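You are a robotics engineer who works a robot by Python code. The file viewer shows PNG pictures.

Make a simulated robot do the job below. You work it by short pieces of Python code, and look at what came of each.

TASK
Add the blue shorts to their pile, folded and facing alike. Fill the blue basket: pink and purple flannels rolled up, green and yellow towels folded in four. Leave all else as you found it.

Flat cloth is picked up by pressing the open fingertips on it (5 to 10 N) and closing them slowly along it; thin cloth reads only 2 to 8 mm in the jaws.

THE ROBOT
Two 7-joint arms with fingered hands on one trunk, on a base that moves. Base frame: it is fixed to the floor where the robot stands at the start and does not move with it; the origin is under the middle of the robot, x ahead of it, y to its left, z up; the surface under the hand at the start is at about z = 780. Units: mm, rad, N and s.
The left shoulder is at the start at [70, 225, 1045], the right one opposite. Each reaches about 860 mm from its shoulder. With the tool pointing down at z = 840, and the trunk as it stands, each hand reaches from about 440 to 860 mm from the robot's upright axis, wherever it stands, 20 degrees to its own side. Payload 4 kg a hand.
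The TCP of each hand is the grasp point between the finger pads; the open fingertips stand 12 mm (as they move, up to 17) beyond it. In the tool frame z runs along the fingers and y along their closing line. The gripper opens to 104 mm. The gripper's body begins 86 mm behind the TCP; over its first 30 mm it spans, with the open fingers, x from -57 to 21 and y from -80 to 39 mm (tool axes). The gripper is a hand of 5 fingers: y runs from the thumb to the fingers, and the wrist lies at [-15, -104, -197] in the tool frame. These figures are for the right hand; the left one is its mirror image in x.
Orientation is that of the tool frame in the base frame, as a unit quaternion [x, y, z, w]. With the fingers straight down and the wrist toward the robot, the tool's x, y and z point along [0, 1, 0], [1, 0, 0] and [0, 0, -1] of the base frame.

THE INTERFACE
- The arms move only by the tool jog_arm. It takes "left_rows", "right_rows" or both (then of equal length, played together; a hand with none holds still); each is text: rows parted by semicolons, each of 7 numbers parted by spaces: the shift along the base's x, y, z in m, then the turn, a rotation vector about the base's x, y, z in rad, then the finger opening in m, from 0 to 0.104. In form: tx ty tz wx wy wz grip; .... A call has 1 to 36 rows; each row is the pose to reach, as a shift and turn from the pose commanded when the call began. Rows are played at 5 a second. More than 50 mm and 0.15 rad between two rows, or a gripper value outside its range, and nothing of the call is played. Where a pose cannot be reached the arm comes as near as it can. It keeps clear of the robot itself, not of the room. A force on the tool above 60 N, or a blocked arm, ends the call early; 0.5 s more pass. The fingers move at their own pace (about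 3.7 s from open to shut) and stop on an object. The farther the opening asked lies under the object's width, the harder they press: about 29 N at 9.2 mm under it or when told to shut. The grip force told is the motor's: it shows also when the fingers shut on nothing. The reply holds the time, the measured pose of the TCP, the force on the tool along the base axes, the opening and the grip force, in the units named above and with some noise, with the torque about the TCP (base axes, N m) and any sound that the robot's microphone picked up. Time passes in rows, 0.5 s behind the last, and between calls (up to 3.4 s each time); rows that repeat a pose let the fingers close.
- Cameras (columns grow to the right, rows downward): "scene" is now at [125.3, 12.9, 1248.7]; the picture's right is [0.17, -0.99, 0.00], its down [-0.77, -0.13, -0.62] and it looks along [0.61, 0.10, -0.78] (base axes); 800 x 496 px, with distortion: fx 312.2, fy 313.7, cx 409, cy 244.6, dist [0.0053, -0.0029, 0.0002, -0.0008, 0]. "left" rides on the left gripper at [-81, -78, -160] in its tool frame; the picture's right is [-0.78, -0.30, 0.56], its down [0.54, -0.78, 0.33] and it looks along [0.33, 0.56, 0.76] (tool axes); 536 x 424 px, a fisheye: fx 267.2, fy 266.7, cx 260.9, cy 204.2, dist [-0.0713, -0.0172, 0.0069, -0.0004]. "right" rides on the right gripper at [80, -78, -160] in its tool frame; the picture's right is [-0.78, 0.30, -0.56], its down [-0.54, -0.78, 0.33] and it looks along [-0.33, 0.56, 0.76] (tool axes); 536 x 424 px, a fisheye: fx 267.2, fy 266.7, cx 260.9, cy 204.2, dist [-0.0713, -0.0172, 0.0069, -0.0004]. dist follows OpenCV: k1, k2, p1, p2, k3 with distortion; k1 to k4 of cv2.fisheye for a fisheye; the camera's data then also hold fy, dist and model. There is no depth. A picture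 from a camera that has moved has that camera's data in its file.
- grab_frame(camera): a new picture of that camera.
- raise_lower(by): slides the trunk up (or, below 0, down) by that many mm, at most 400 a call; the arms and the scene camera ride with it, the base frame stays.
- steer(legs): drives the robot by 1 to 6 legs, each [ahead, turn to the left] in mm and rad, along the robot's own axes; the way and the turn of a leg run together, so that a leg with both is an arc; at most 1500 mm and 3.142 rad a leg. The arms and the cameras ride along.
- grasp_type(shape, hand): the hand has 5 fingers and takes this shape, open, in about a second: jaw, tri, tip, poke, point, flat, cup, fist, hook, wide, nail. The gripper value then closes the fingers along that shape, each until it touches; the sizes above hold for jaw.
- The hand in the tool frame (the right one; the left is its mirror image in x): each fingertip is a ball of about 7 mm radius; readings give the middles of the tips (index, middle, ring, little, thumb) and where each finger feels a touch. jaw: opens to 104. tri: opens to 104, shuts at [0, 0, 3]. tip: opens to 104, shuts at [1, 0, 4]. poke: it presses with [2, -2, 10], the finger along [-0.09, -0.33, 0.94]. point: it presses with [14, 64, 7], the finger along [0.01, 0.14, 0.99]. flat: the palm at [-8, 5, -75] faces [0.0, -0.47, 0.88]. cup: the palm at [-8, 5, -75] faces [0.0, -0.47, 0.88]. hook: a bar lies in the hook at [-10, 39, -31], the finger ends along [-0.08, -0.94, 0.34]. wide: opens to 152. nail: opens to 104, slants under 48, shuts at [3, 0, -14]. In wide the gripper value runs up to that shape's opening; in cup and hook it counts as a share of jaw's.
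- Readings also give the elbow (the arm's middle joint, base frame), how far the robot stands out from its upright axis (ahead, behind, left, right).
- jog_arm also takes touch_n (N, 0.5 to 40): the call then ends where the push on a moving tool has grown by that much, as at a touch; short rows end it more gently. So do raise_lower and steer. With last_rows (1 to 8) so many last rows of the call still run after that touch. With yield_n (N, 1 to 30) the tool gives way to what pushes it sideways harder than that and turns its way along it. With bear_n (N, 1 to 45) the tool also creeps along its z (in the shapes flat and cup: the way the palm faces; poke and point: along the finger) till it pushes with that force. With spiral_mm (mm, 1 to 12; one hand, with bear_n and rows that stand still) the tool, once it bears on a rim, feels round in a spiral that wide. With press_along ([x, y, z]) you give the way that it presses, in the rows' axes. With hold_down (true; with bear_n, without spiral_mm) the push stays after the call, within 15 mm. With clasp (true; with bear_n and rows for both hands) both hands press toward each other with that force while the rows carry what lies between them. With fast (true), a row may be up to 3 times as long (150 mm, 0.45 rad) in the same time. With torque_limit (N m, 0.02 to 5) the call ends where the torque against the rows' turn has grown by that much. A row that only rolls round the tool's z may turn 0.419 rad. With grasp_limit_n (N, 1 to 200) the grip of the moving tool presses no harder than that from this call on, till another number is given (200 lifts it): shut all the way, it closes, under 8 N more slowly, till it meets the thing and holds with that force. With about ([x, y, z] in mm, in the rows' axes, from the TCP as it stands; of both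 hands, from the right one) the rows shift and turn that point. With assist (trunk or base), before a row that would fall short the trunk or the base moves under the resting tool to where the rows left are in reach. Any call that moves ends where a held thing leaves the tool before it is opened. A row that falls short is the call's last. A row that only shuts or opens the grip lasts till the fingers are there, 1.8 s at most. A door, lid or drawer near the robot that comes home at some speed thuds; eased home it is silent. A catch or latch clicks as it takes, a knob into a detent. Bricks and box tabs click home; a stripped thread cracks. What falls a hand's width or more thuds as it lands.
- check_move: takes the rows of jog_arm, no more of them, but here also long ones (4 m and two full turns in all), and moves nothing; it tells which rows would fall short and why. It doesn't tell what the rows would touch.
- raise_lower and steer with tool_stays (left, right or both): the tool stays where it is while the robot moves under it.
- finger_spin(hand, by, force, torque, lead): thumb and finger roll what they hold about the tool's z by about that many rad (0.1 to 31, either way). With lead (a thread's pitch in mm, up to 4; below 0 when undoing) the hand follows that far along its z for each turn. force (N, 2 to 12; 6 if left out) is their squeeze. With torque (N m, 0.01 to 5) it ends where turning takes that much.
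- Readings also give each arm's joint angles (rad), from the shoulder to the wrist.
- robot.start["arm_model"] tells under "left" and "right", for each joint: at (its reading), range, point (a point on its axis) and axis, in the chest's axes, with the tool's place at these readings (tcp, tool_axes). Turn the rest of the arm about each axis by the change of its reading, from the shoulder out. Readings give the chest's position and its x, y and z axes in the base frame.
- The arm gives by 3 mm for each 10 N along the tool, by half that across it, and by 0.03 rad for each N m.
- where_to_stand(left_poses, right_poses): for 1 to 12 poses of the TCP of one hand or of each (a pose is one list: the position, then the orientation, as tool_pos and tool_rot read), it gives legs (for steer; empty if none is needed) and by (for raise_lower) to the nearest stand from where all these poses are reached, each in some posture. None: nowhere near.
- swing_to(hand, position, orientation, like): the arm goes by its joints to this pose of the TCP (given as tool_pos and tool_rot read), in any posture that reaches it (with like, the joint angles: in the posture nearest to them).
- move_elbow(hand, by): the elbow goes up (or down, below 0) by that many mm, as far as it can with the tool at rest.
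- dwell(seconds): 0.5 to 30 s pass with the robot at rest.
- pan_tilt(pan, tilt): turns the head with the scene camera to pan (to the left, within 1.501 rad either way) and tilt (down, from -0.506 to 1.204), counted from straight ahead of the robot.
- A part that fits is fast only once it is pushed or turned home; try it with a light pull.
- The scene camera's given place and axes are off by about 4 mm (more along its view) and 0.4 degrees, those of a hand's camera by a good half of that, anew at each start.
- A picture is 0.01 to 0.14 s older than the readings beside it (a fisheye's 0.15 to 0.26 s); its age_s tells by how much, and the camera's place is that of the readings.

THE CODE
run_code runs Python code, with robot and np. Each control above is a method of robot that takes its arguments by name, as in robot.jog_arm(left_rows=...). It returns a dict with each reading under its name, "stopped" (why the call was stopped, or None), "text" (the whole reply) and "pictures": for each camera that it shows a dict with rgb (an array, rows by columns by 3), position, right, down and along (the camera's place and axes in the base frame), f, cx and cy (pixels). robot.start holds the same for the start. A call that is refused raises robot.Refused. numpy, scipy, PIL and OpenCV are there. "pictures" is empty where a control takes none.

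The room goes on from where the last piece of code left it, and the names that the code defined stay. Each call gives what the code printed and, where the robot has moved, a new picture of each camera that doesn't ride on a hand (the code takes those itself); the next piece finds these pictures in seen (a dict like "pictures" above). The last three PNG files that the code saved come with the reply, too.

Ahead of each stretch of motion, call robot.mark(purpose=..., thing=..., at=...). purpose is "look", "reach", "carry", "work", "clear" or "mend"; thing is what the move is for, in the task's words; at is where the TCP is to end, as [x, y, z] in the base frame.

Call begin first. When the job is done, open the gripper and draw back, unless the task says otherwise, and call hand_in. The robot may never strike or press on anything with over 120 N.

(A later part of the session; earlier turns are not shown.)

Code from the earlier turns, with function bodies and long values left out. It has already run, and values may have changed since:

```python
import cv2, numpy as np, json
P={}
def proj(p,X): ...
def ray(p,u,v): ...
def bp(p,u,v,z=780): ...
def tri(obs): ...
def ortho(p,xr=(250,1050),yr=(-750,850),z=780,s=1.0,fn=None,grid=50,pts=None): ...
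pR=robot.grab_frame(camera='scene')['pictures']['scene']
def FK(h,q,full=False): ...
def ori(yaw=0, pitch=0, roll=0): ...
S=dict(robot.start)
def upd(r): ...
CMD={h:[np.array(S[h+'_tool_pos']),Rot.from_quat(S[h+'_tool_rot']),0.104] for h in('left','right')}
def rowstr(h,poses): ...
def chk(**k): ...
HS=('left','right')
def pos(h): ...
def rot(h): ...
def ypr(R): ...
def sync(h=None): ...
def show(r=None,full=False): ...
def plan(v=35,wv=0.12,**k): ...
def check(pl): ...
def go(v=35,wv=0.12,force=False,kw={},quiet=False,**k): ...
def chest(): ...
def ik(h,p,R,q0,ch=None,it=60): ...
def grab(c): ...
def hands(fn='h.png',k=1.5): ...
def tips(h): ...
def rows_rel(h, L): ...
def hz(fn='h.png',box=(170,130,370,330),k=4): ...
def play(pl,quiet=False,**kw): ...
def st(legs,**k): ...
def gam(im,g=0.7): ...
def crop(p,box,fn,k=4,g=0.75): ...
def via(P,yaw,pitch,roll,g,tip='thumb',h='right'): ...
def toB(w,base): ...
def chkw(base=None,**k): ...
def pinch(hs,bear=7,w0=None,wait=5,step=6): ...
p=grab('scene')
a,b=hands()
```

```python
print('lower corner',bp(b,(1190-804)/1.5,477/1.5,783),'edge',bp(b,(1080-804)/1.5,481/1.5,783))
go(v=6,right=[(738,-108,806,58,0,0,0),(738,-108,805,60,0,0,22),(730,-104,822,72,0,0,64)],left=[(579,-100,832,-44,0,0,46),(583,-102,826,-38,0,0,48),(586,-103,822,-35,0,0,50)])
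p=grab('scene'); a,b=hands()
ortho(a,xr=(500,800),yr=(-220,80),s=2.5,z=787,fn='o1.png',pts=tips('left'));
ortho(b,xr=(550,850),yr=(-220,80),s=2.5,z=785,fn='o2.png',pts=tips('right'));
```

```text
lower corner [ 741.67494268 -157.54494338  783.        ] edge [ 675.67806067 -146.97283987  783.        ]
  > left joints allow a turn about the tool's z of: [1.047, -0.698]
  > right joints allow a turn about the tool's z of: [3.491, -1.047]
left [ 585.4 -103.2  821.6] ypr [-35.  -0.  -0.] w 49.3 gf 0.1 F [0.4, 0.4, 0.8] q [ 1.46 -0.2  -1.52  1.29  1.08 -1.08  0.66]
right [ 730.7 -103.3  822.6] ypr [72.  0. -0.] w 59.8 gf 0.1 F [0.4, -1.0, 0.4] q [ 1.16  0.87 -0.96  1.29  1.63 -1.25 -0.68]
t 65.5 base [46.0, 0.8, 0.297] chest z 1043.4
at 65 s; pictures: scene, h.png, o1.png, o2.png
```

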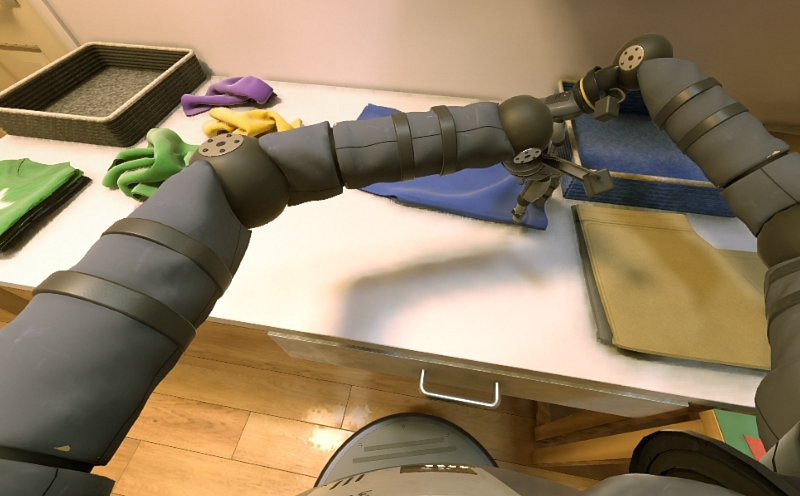

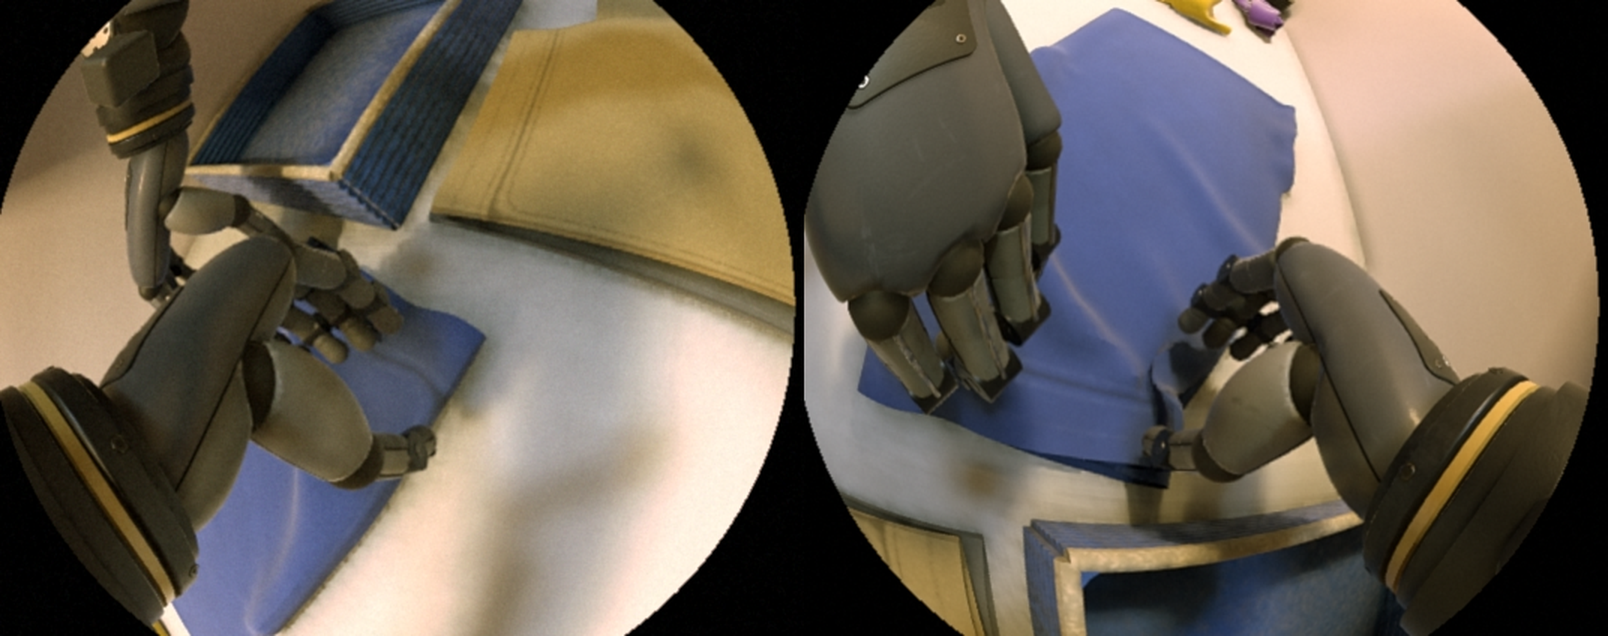

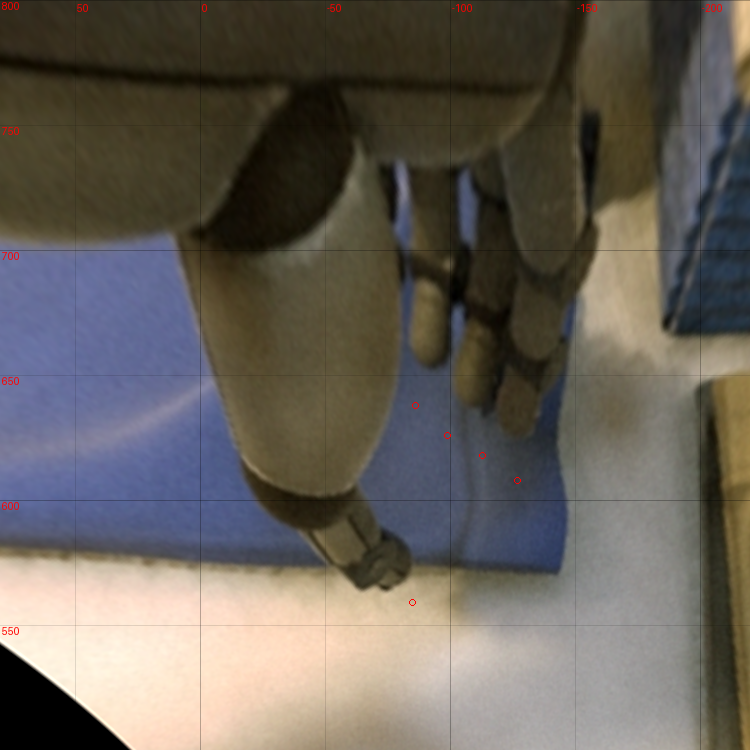

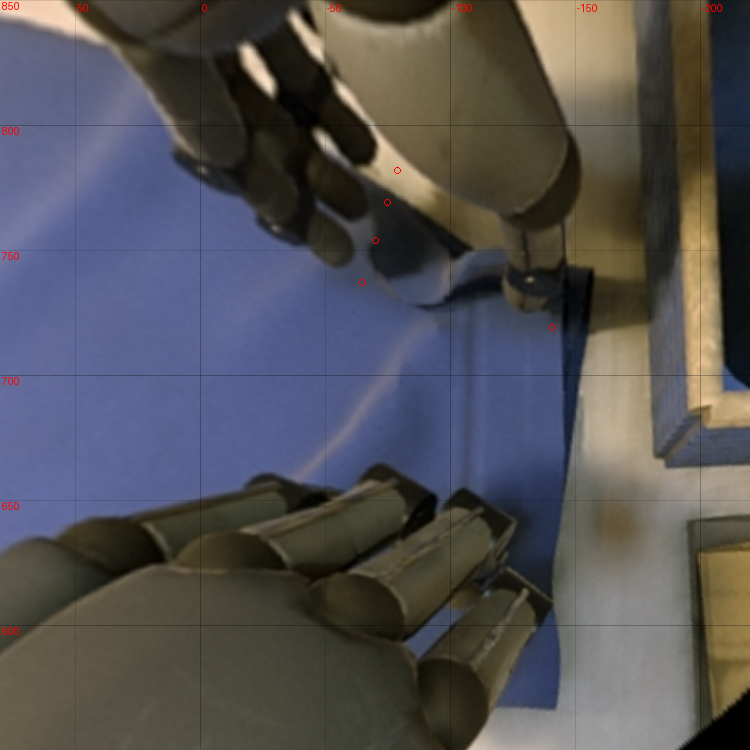

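```python
def pinch(hs,bear=7,still=None,wait=4,step=5,tail=3):
    """still: hand-> +1 fingers stay put, -1 thumb stays put, 0 symmetric"""
    still=still or {}
    pl={}; w0=max(CMD[h][2] for h in hs)*1000; n=int(np.ceil(w0/step))
    for h in hs:
        g0=CMD[h][2]*1000; yv=CMD[h][1].apply([0,1,0]); yv[2]=0; yv/=np.linalg.norm(yv); s=still.get(h,0)
        L=[(0,0,0,g0)]*wait
        for i in range(n):
            g=g0*(1-(i+1)/n); L.append((*(yv*s*(g0-max(g,8))/2),g))
        pl[h]=rows_rel(h,L+[L[-1]]*tail)
    return play(pl,bear_n=bear)
go(v=10,left=[(589,-104,803,-35,5,0,50)],right=[via((712,-152,799),70,2,0,64)],quiet=True)
r=pinch(HS,10,{'left':1,'right':1})
print(S['left_fingertips'],S['right_fingertips'])
a,b=hz()
```

```text
> left_mean force: [-0.05, 3.69, 9.9]
  > right_mean force: [-5.22, -5.59, 10.46]
  > left joints allow a turn about the tool's z of: [0.873, -0.524]
  > right joints allow a turn about the tool's z of: [3.316, -1.047]
left [ 606.7 -116.4  794.5] ypr [-35.   6.   0.] w 9.0 gf 29.4 F [-0.1, 3.5, 9.9] q [ 1.39 -0.22 -1.56  1.23  0.94 -0.94  0.69]
right [732.5 -89.7 794.4] ypr [70.  2. -0.] w 12.7 gf 29.2 F [-6.3, -5.0, 9.8] q [ 1.09  0.85 -0.95  1.29  1.61 -1.16 -0.67]
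t 71.0 base [46.0, 0.8, 0.297] chest z 1043.4
[[-6.6, 14.6, 4.3], [10.9, 12.8, 3.2], [27.5, 8.4, 0.4], [43.4, 11.5, -12.4], [-0.7, -1.8, 0.4]] [[6.3, 12.9, 2.5], [-11.0, 13.2, 2.9], [-27.3, 9.6, 1.8], [-42.9, 10.3, -11.6], [1.1, -5.5, -0.4]]
at 71 s; pictures: scene, h.png
```

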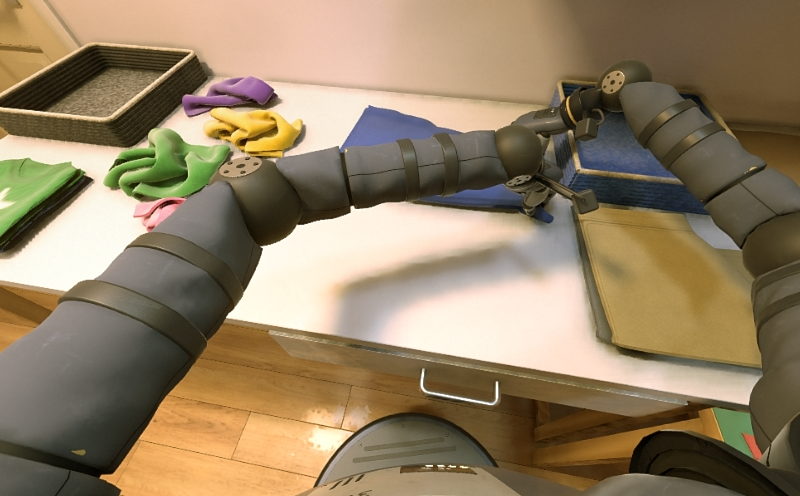

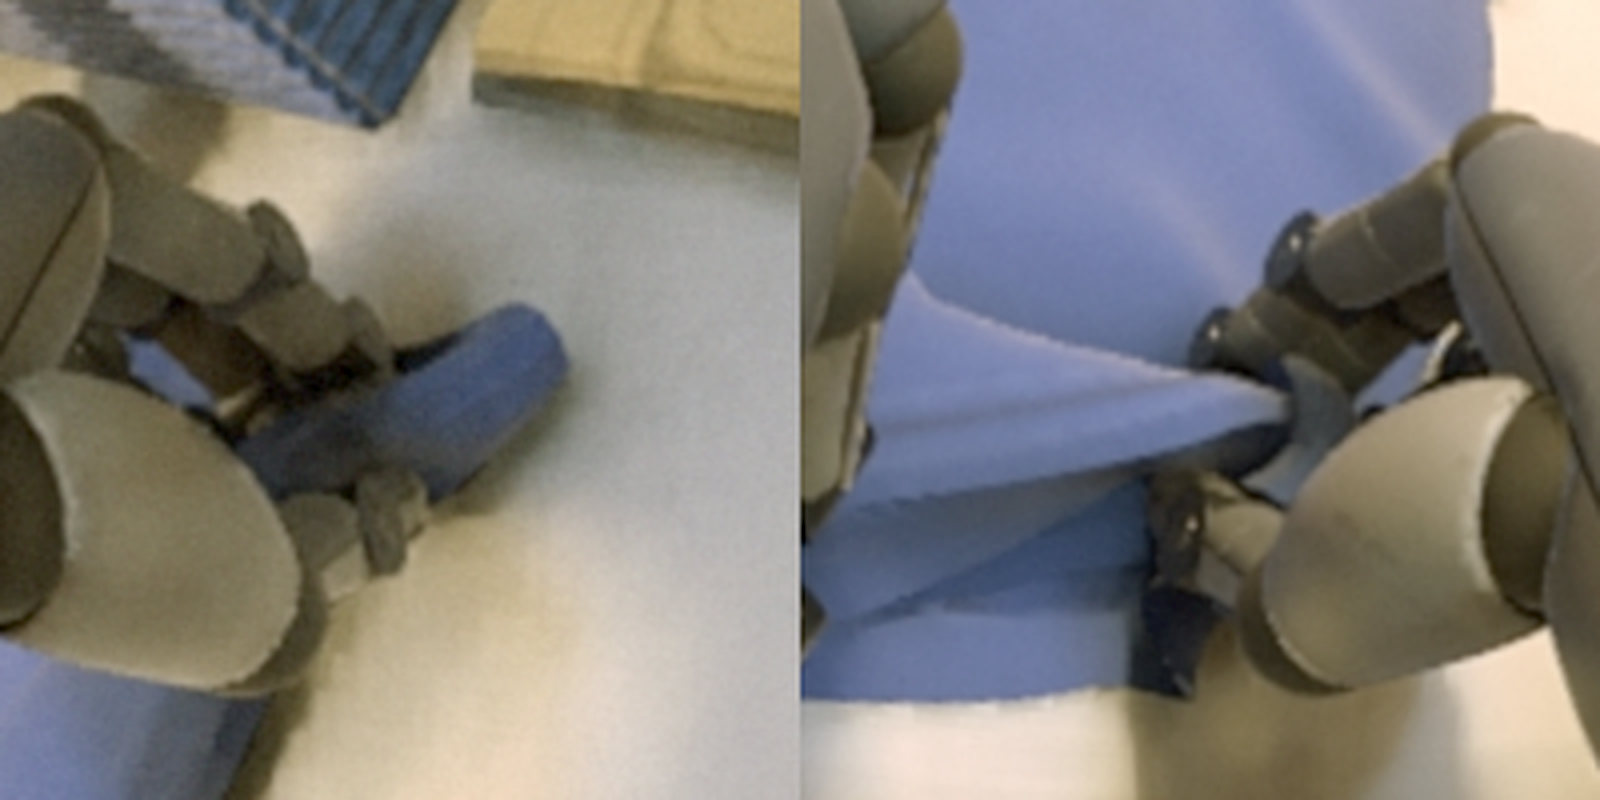

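```python
robot.mark(purpose="work",thing="blue shorts",at=[610,-90,850])
go(v=10,left=[(607,-113,815,-35,5,0,0),(609,-98,848,-35,5,0,0)],right=[(733,-87,815,68,2,0,0),(737,-76,848,64,2,0,0)])
print(S['left_fingertips'],S['right_fingertips'])
a,b=hands(); hz('c1.png',box=(150,150,370,410),k=3);
```

```text
> left joints allow a turn about the tool's z of: [1.047, -0.698]
  > right joints allow a turn about the tool's z of: [3.142, -1.047]
left [609.9 -98.7 844.1] ypr [-35.   4.  -0.] w 5.0 gf 29.1 F [2.1, 1.2, -0.8] q [ 1.46 -0.18 -1.47  1.27  1.04 -1.03  0.62]
right [738.4 -75.7 843.3] ypr [64.  2.  0.] w 10.2 gf 28.7 F [-1.8, -0.7, -0.6] q [ 1.18  0.84 -0.95  1.34  1.53 -1.21 -0.46]
t 73.2 base [46.0, 0.8, 0.297] chest z 1043.4
[[-1.7, 14.9, 4.9], [11.2, 11.2, 2.9], [28.6, 6.6, 0.6], [42.7, 7.7, -12.3], [-0.7, -1.8, 0.4]] [[0.5, 14.3, 4.0], [-12.0, 11.3, 2.8], [-28.5, 8.1, 1.4], [-41.6, 10.0, -12.0], [-0.1, -4.1, 0.5]]
at 74 s; pictures: scene, h.png, c1.png
```

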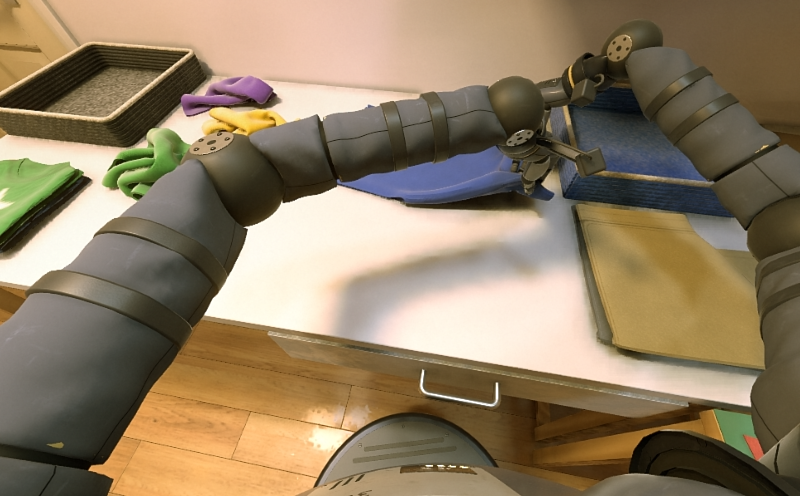

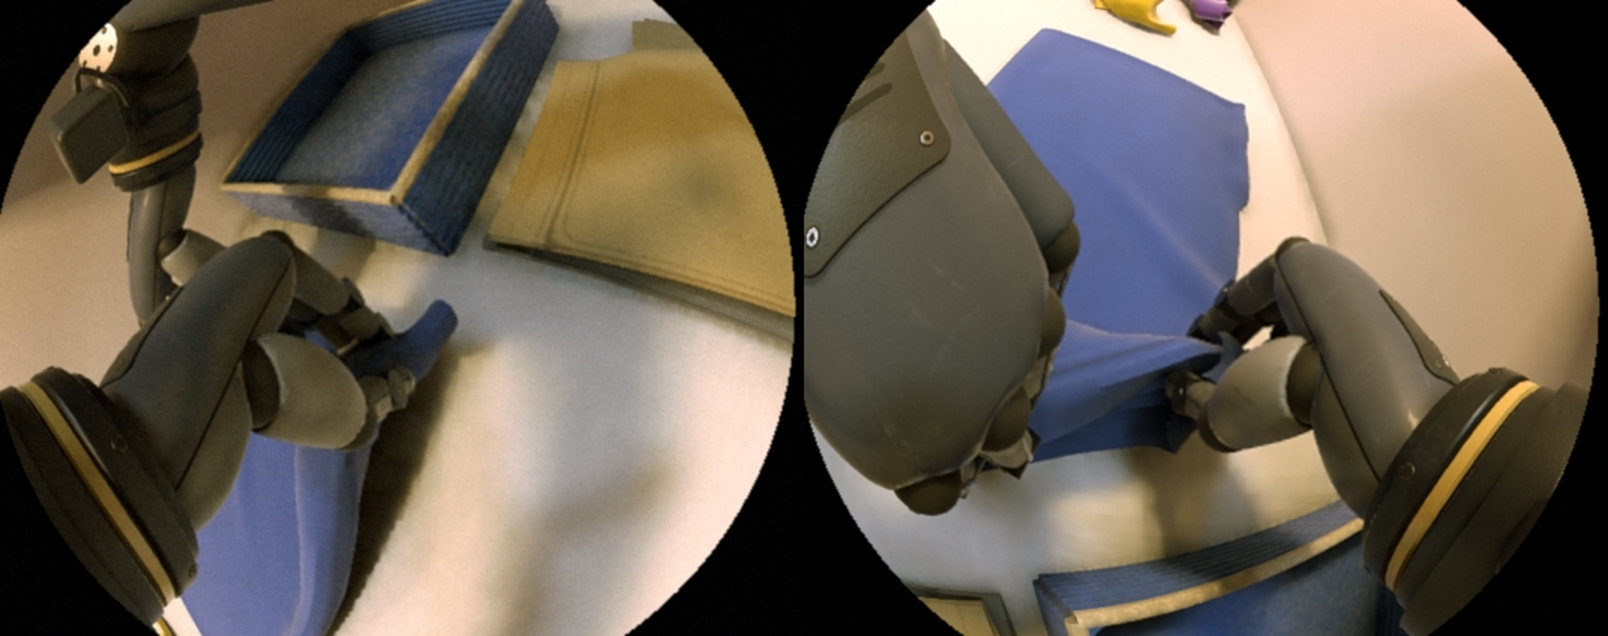

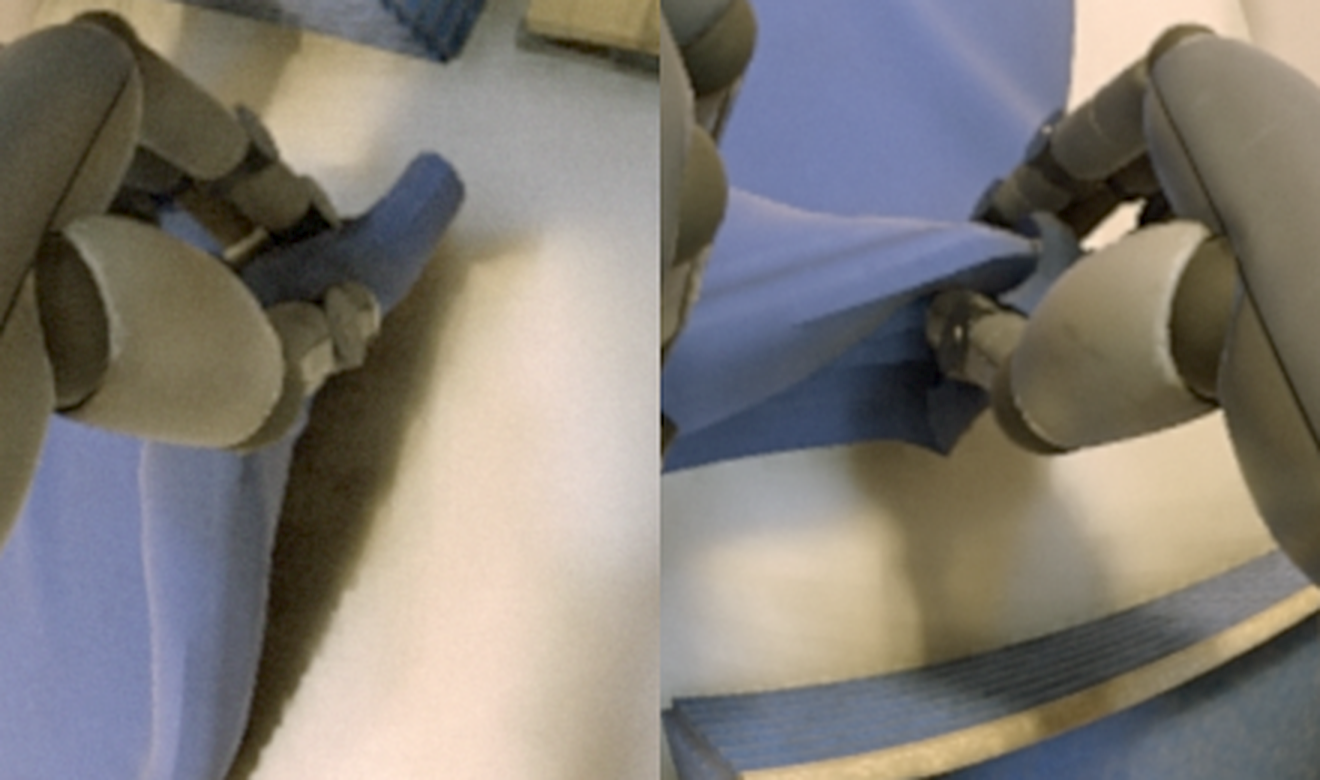

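```python
print('hem',bp(b,(1243-804)/1.5,103/1.5,786),bp(b,(1045-804)/1.5,30/1.5,786))
robot.mark(purpose="work",thing="blue shorts",at=[647,327,822])
go(v=[28,28,26,18],wv=0.08,left=[(613,-20,950,-35,3,0,0),(622,118,992,-33,0,0,0),(638,250,935,-32,0,0,0),(647,327,824,-32,0,0,0)],
   right=[(741,-10,922,62,3,0,0),(746,100,952,58,6,0,0),(760,205,905,54,10,0,0),(768,267,824,52,12,0,0)])
p=grab('scene'); a,b=hands(); ortho(p,xr=(450,1000),yr=(-50,500),s=2,z=792,fn='o1.png');
```

```text
hem [896.80270274 298.58724784 786.        ] [623.96299578 292.02853813 786.        ]
  > left joints allow a turn about the tool's z of: [0.873, -2.618]
  > right joints allow a turn about the tool's z of: [1.047, -0.175]
left [647.4 327.1 824.8] ypr [-32.   0.  -0.] w 4.7 gf 28.8 F [2.2, -1.6, 1.1] q [ 1.39  0.58 -1.32  1.23  1.54 -1.03 -0.27]
right [767.7 268.5 824.1] ypr [52. 12. -0.] w 6.2 gf 28.5 F [-2.6, 1.5, -0.2] q [ 1.34 -0.   -1.1   0.66  1.08 -0.8  -0.03]
t 79.2 base [46.0, 0.8, 0.297] chest z 1044.6
at 79 s; pictures: scene, h.png, o1.png
```

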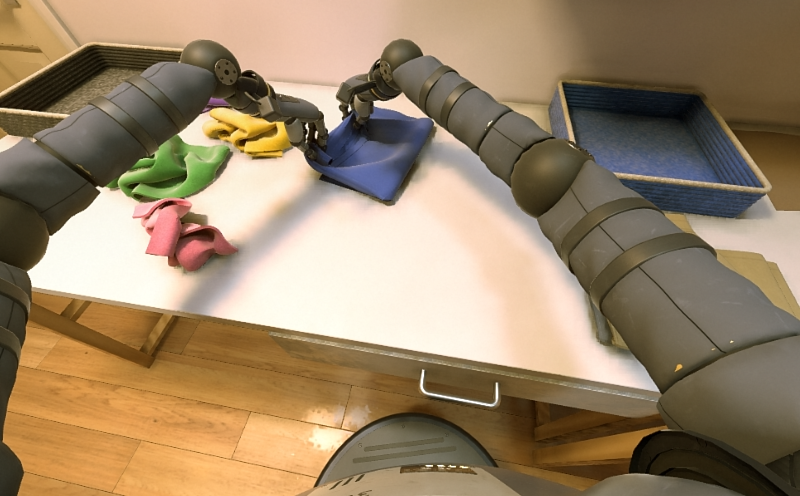

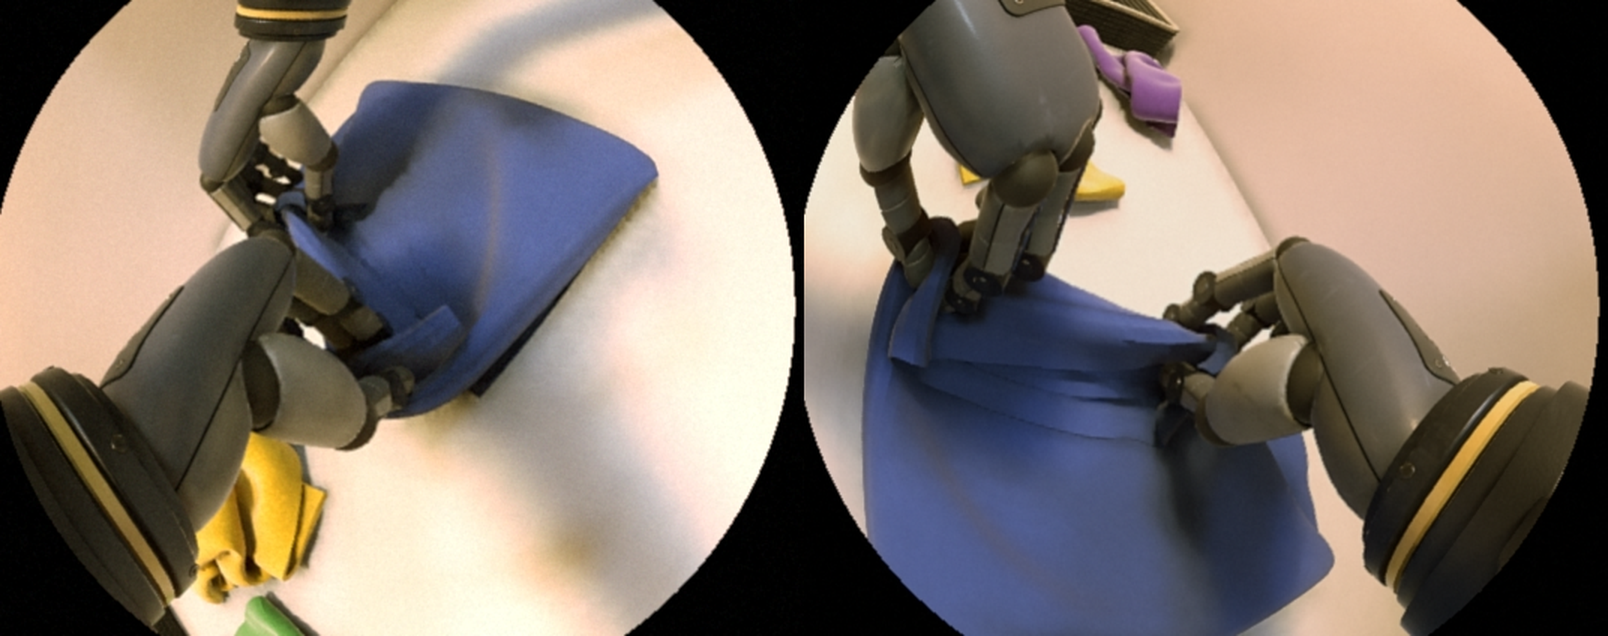

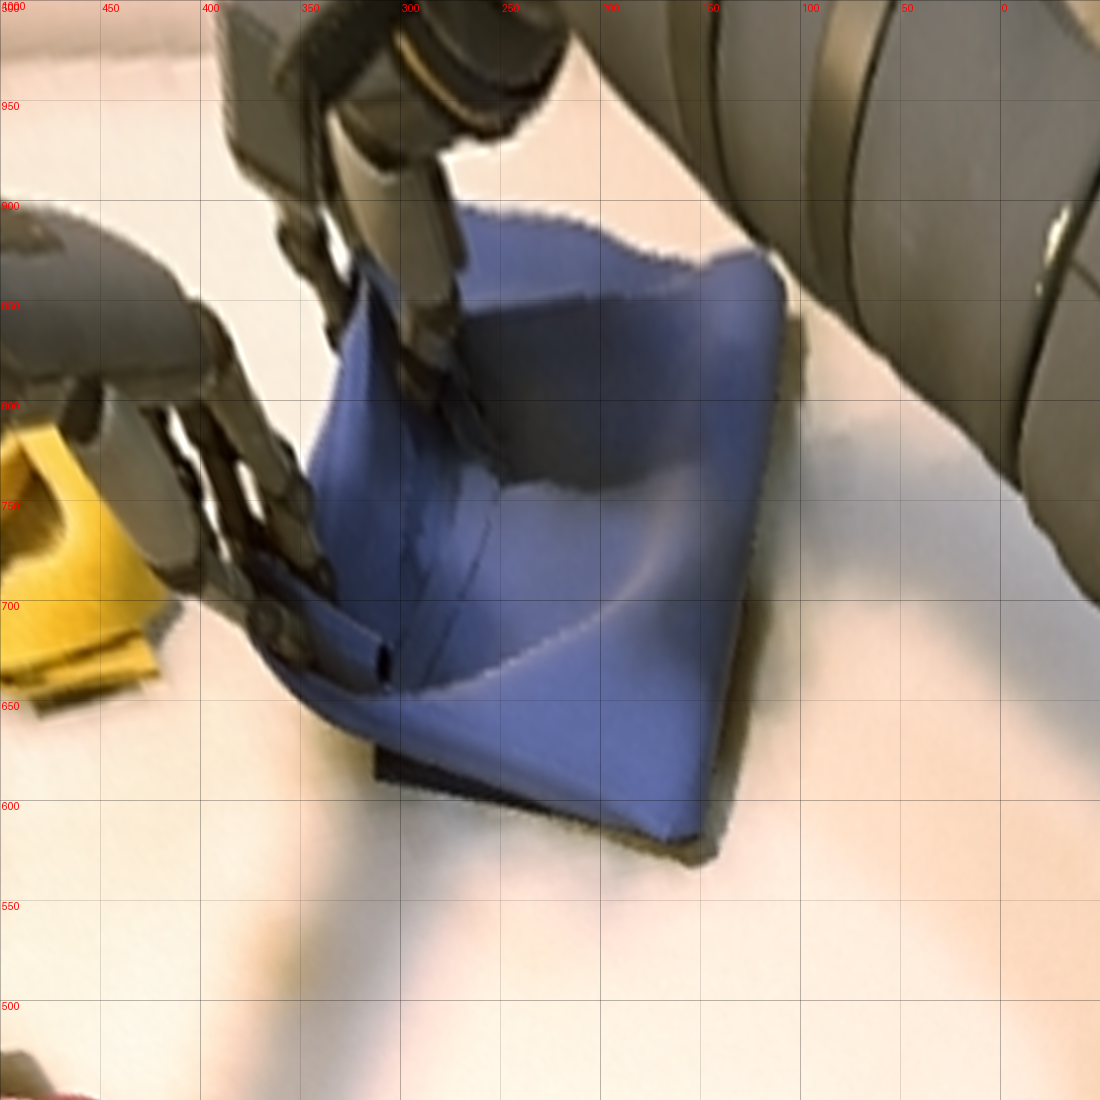

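```python
robot.mark(purpose="clear",thing="blue shorts",at=[650,390,850])
go(v=[4,1.0,10,14],wv=0.08,left=[(643,326,814,-32,0,0,0),(645,327,814,-32,0,0,30),(655,378,816,-34,0,0,36),(650,385,860,-34,0,0,40)],
   right=[(767,268,817,52,14,0,0),(770,272,817,52,15,0,30),(790,328,822,52,28,0,36),(780,320,865,52,28,0,40)])
p=grab('scene'); a,b=hands(); ortho(p,xr=(450,1000),yr=(-50,500),s=2,z=792,fn='o1.png');
```

```text
> left joints allow a turn about the tool's z of: [0.524, -2.618]
  > right joints allow a turn about the tool's z of: [0.0, 0.0]
left [648.6 385.3 858.6] ypr [-34.  -0.  -0.] w 39.4 gf 0.1 F [-0.9, 1.7, -0.8] q [ 1.45  0.6  -1.28  1.08  1.66 -1.14 -0.49]
right [780.9 318.3 865.2] ypr [52. 28.  0.] w 39.4 gf 0.1 F [0.2, 0.2, -1.0] q [ 1.42 -0.   -1.39  0.66  1.25 -0.43  0.1 ]
t 83.6 base [46.0, 0.8, 0.297] chest z 1043.7
at 84 s; pictures: scene, h.png, o1.png
```

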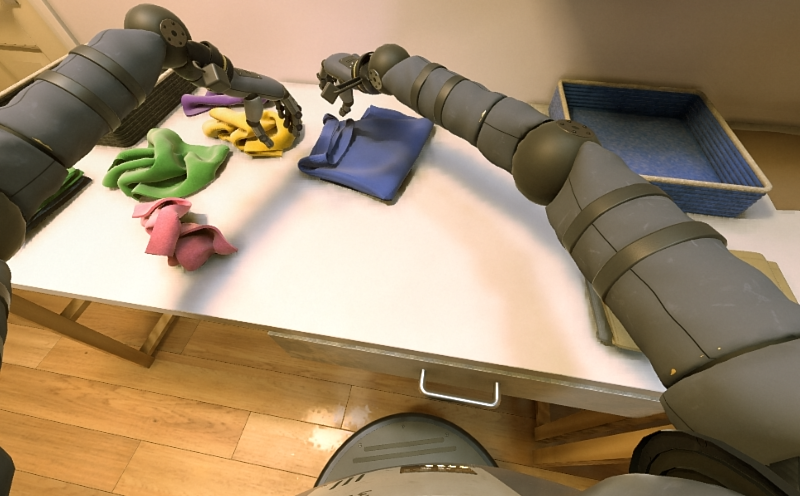

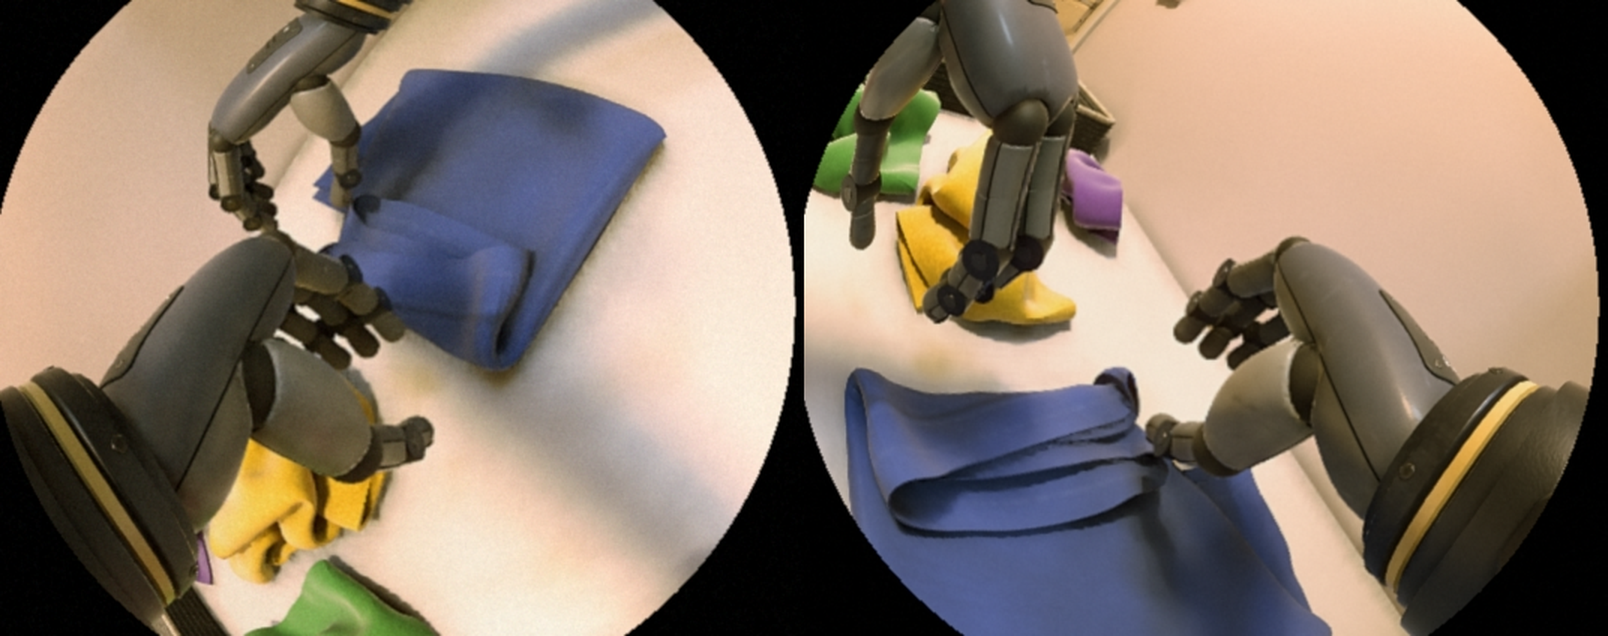

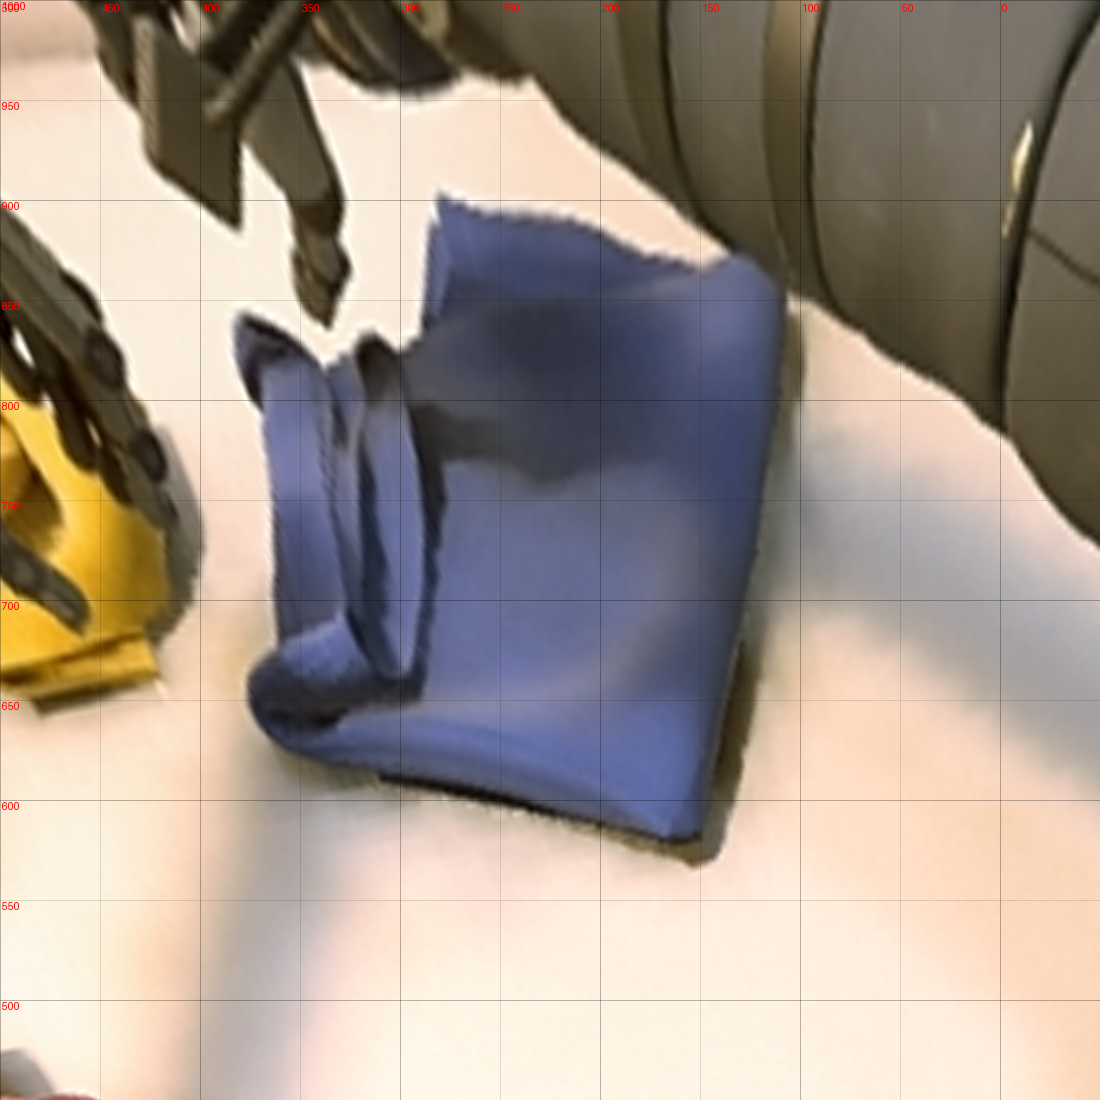

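```python
print('pile NL',tri([(pR,398,285),(P['scene'],592,328)]))
for nm,uv in dict(FL=(317,210),NL=(398,286),NR=(502,215),WR=(391,172)).items(): print(nm,bp(pR,*uv,805).round(),bp(pR,*uv,795).round())
print('box',bp(pR,760,280,800),bp(pR,790,240,800),'sidetable corner',bp(pR,473,276,760),bp(pR,630,160,760))
print('fold corners',bp(a,664/1.5,135/1.5,793),bp(a,408/1.5,72/1.5,793))
print(chkw(None,left=[(610,170,860,60,0,0),(604,166,800,60,0,0),(610,200,1070,50,0,0)],right=[(825,130,860,75,0,0),(825,130,800,75,0,0),(825,160,1070,65,10,0)]))
print(chkw(None,left=[(610,170,860,45,0,0),(604,166,800,45,0,0),(610,200,1070,45,0,0)],right=[(825,130,860,65,0,0),(825,130,800,65,5,0),(825,160,1070,60,10,0)]))
for hd in(-0.35,-0.5,-0.65):
  for pt in (0,20):
    print(hd,pt,chkw((46,0,hd),left=[(625,-238,1085,-20,0,0),(540,-242,980,-20,0,0),(400,-248,835,-20,pt,0)],right=[(636,-456,1085,-3,0,0),(551,-460,980,-3,0,0),(411,-466,835,-3,pt,0)]))
```

```text
pile NL (array([ 328.5, -191.3,  867.3]), [[0.0, 0.1], [0.0, -0.1]])
FL [ 619. -189.  805.] [ 630. -192.  795.]
NL [ 362. -213.  805.] [ 367. -217.  795.]
NR [ 373. -488.  805.] [ 379. -498.  795.]
WR [ 634. -390.  805.] [ 645. -397.  795.]
box [  -9.60769956 -728.53833774  800.        ] [ -12.78905626 -888.18066921  800.        ] sidetable corner [ 317.91423371 -358.62648122  760.        ] [ 333.75780075 -977.69235176  760.        ]
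fold corners [579.06541254 150.58309852 793.        ] [879.26626789  97.68079942 793.        ]
right hand would fall short: row 1, 2, 3 (row 1: the arm is stretched; short by 70.0 mm and 0.227 rad; no clear posture reaches the last pose from here; it does with the base 100.0 mm ahead and 0.0 to the left; it does with the tool turned by [0.175, -0.489, -0.07] rad about the base axes; with assist the robot looks for a place from which the rows are in reach)
right hand would fall short: row 1, 2, 3 (row 1: joint 4 at its end (1 is at the shoulder); short by 39.0 mm and 0.105 rad; the last pose is in reach with the trunk moved by 100.0 mm; with assist the robot looks for a place from which the rows are in reach)
-0.35 0 every row is in reach
-0.35 20 every row is in reach
-0.5 0 every row is in reach
-0.5 20 every row is in reach
-0.65 0 right hand would fall short: row 1 (row 1: joint 4 at its end (1 is at the shoulder); short by 45.0 mm and 0.087 rad; another posture of the arm reaches the last pose; with assist the robot looks for a place from which the rows are in reach)
-0.65 20 right hand would fall short: row 1 (row 1: joint 4 at its end (1 is at the shoulder); short by 45.0 mm and 0.087 rad; another posture of the arm reaches the last pose; with assist the robot looks for a place from which the rows are in reach)
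at 84 s; pictures: scene
```

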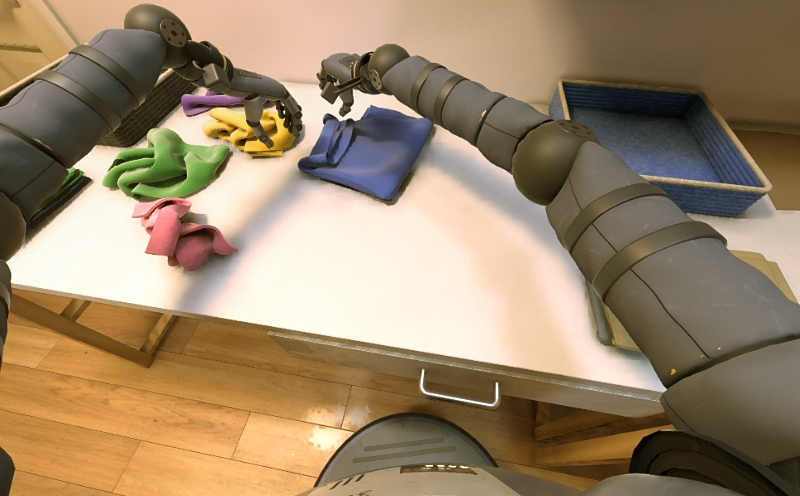

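```python
for yl,yr,rr in((55,70,-15),(55,65,-15),(50,70,-20),(60,75,-22),(45,60,-12)):
    pl=plan(left=[(610,250,880,10,0,0,50),(604,166,850,yl,5,0,50),(604,166,800,yl,5,0,50),(615,185,800,yl,5,0,50),(605,215,950,yl-5,0,0,0),(570,215,1080,yl-10,0,0,0)],
            right=[(810,200,875,60,15,-8,50),(825,130,850,yr,5,rr,50),(825,130,800,yr,5,rr,50),(833,153,800,yr,5,rr,50),(822,180,950,yr-5,5,rr,0),(785,180,1080,yr-10,5,rr,0)])
    print(yl,yr,rr,check(pl))
```

```text
55 70 -15 every row is in reach
55 65 -15 every row is in reach
50 70 -20 every row is in reach
60 75 -22 every row is in reach
45 60 -12 every row is in reach
at 84 s; pictures: scene
```

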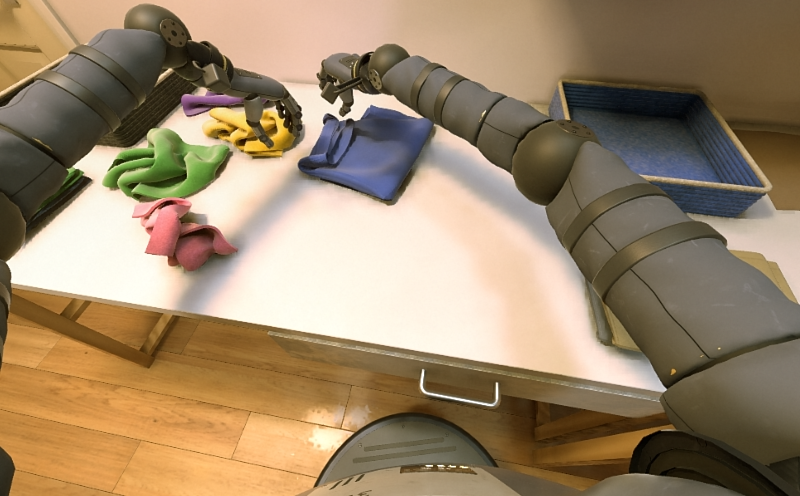

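```python
robot.mark(purpose="reach",thing="blue shorts",at=[604,166,835])
go(v=32,wv=0.13,left=[(615,260,872,10,2,0,50),(604,164,836,58,6,0,52)],right=[(808,210,870,60,15,-8,50),(824,126,836,70,6,-14,52)])
p=grab('scene'); a,b=hands()
ortho(a,xr=(500,800),yr=(50,350),s=2.5,z=792,fn='o1.png',pts=tips('left'));
ortho(b,xr=(650,950),yr=(20,320),s=2.5,z=792,fn='o2.png',pts=tips('right'));
```

```text
> left joints allow a turn about the tool's z of: [3.491, -1.222]
  > right joints allow a turn about the tool's z of: [1.571, -0.175]
left [604.3 164.5 836.5] ypr [58.  6.  0.] w 49.9 gf 0.1 F [-0.5, 0.4, -0.4] q [ 1.54  0.05 -1.61  1.43  0.88 -1.89  1.99]
right [823.6 127.1 836.5] ypr [ 70.   6. -14.] w 50.5 gf 0.0 F [1.0, -0.9, -0.7] q [ 1.44  0.28 -1.32  0.74  1.52 -0.86 -0.63]
t 86.8 base [46.0, 0.8, 0.297] chest z 1044.5
at 87 s; pictures: scene, h.png, o1.png, o2.png
```

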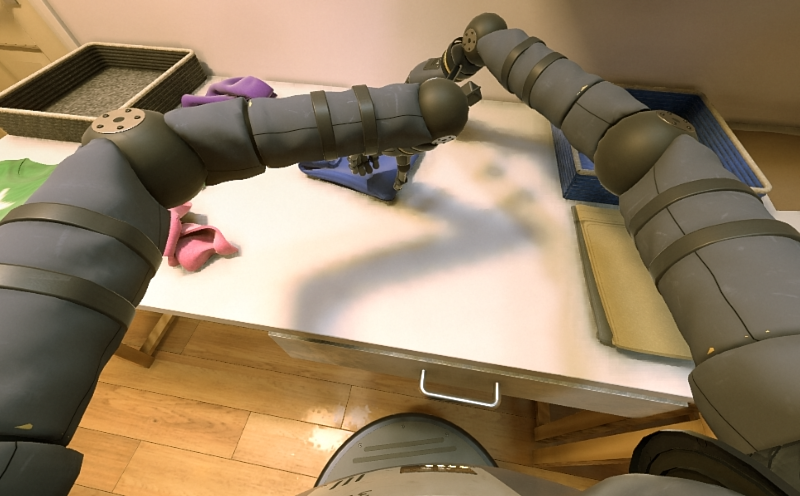

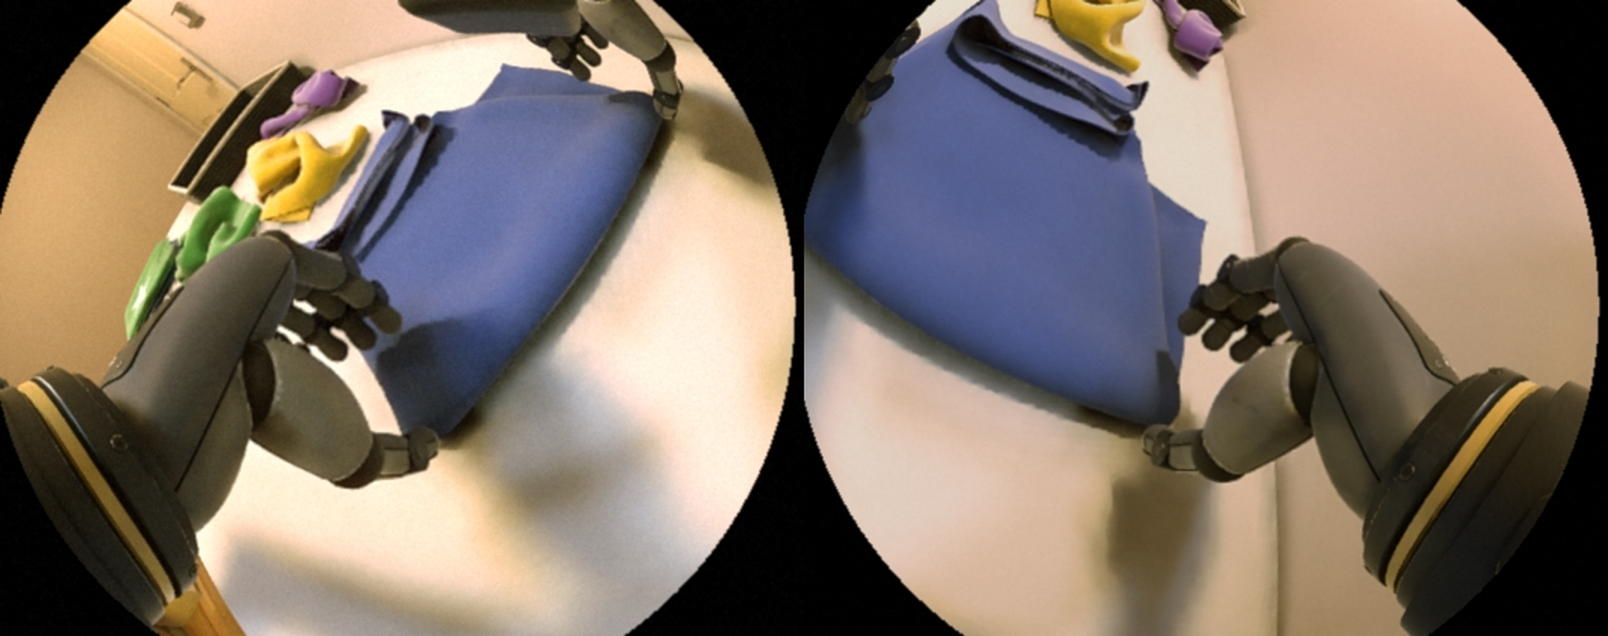

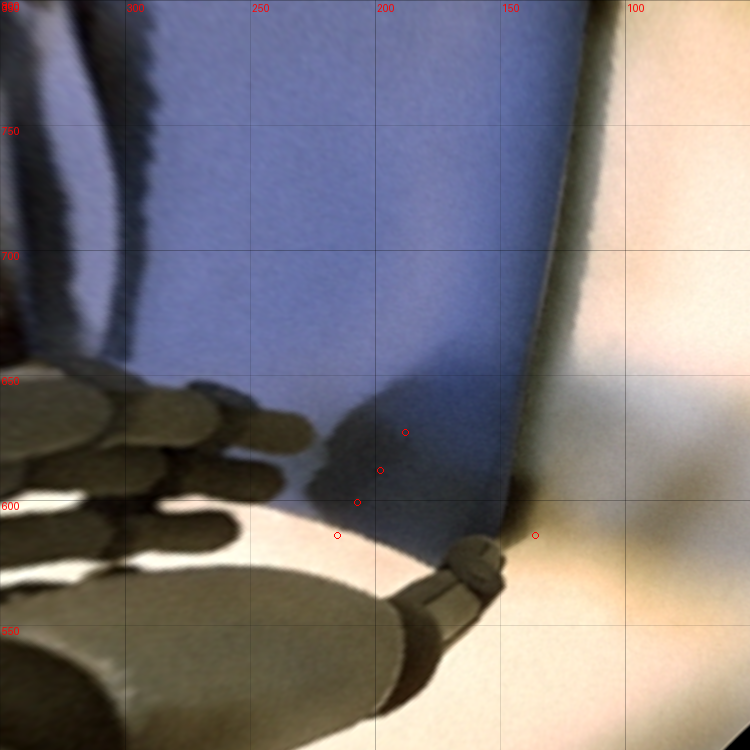

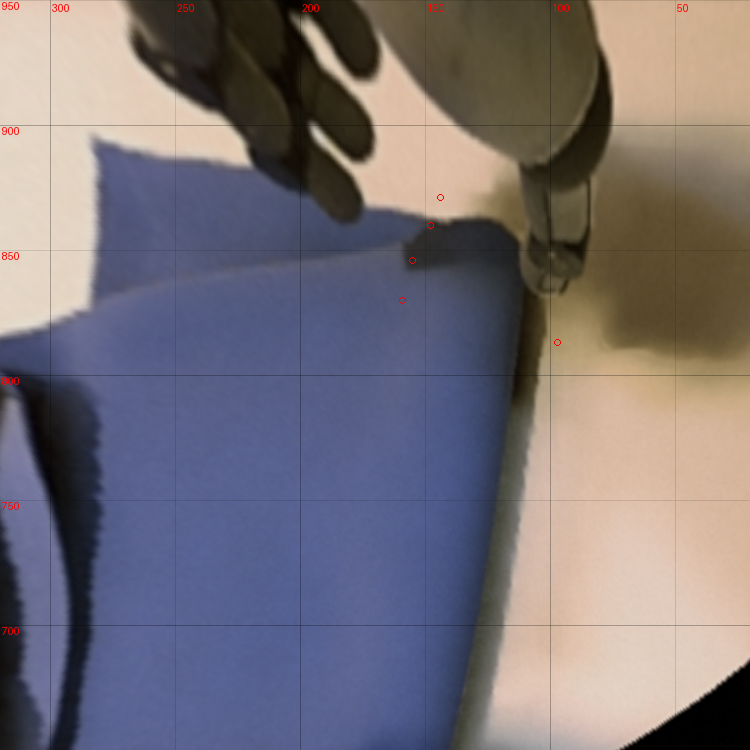

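```python
go(v=14,left=[(606,168,806,58,8,0,52)],right=[(824,133,806,70,8,-14,52)],quiet=True)
r=pinch(HS,9,{'left':1,'right':1})
print(S['left_fingertips'],S['right_fingertips'])
a,b=hands(); hz('c1.png',box=(150,150,370,410),k=3);
```

```text
> left_mean force: [0.37, -0.71, 9.76]
  > right_mean force: [-1.7, -3.44, 8.18]
  > left joints allow a turn about the tool's z of: [3.316, -1.047]
  > right joints allow a turn about the tool's z of: [0.0, 0.0]
left [618.3 186.1 796.9] ypr [58.  9. -1.] w 6.8 gf 28.8 F [-1.0, 0.8, 10.3] q [ 1.48  0.07 -1.66  1.38  0.78 -1.8   1.99]
right [836.1 153.8 797.8] ypr [ 70.   9. -14.] w 10.5 gf 29.1 F [-0.5, -2.5, 8.6] q [ 1.39  0.11 -1.23  0.43  1.58 -0.78 -0.86]
t 92.1 base [46.0, 0.8, 0.297] chest z 1044.6
[[-4.9, 12.0, 4.5], [10.2, 9.4, 3.0], [27.2, 7.5, -0.2], [42.7, 7.8, -11.9], [-4.6, -4.9, 0.1]] [[7.0, 13.3, 4.0], [-10.6, 13.2, 3.9], [-28.6, 7.9, 0.0], [-41.8, 10.1, -11.7], [0.8, -8.6, 1.0]]
at 92 s; pictures: scene, h.png, c1.png
```

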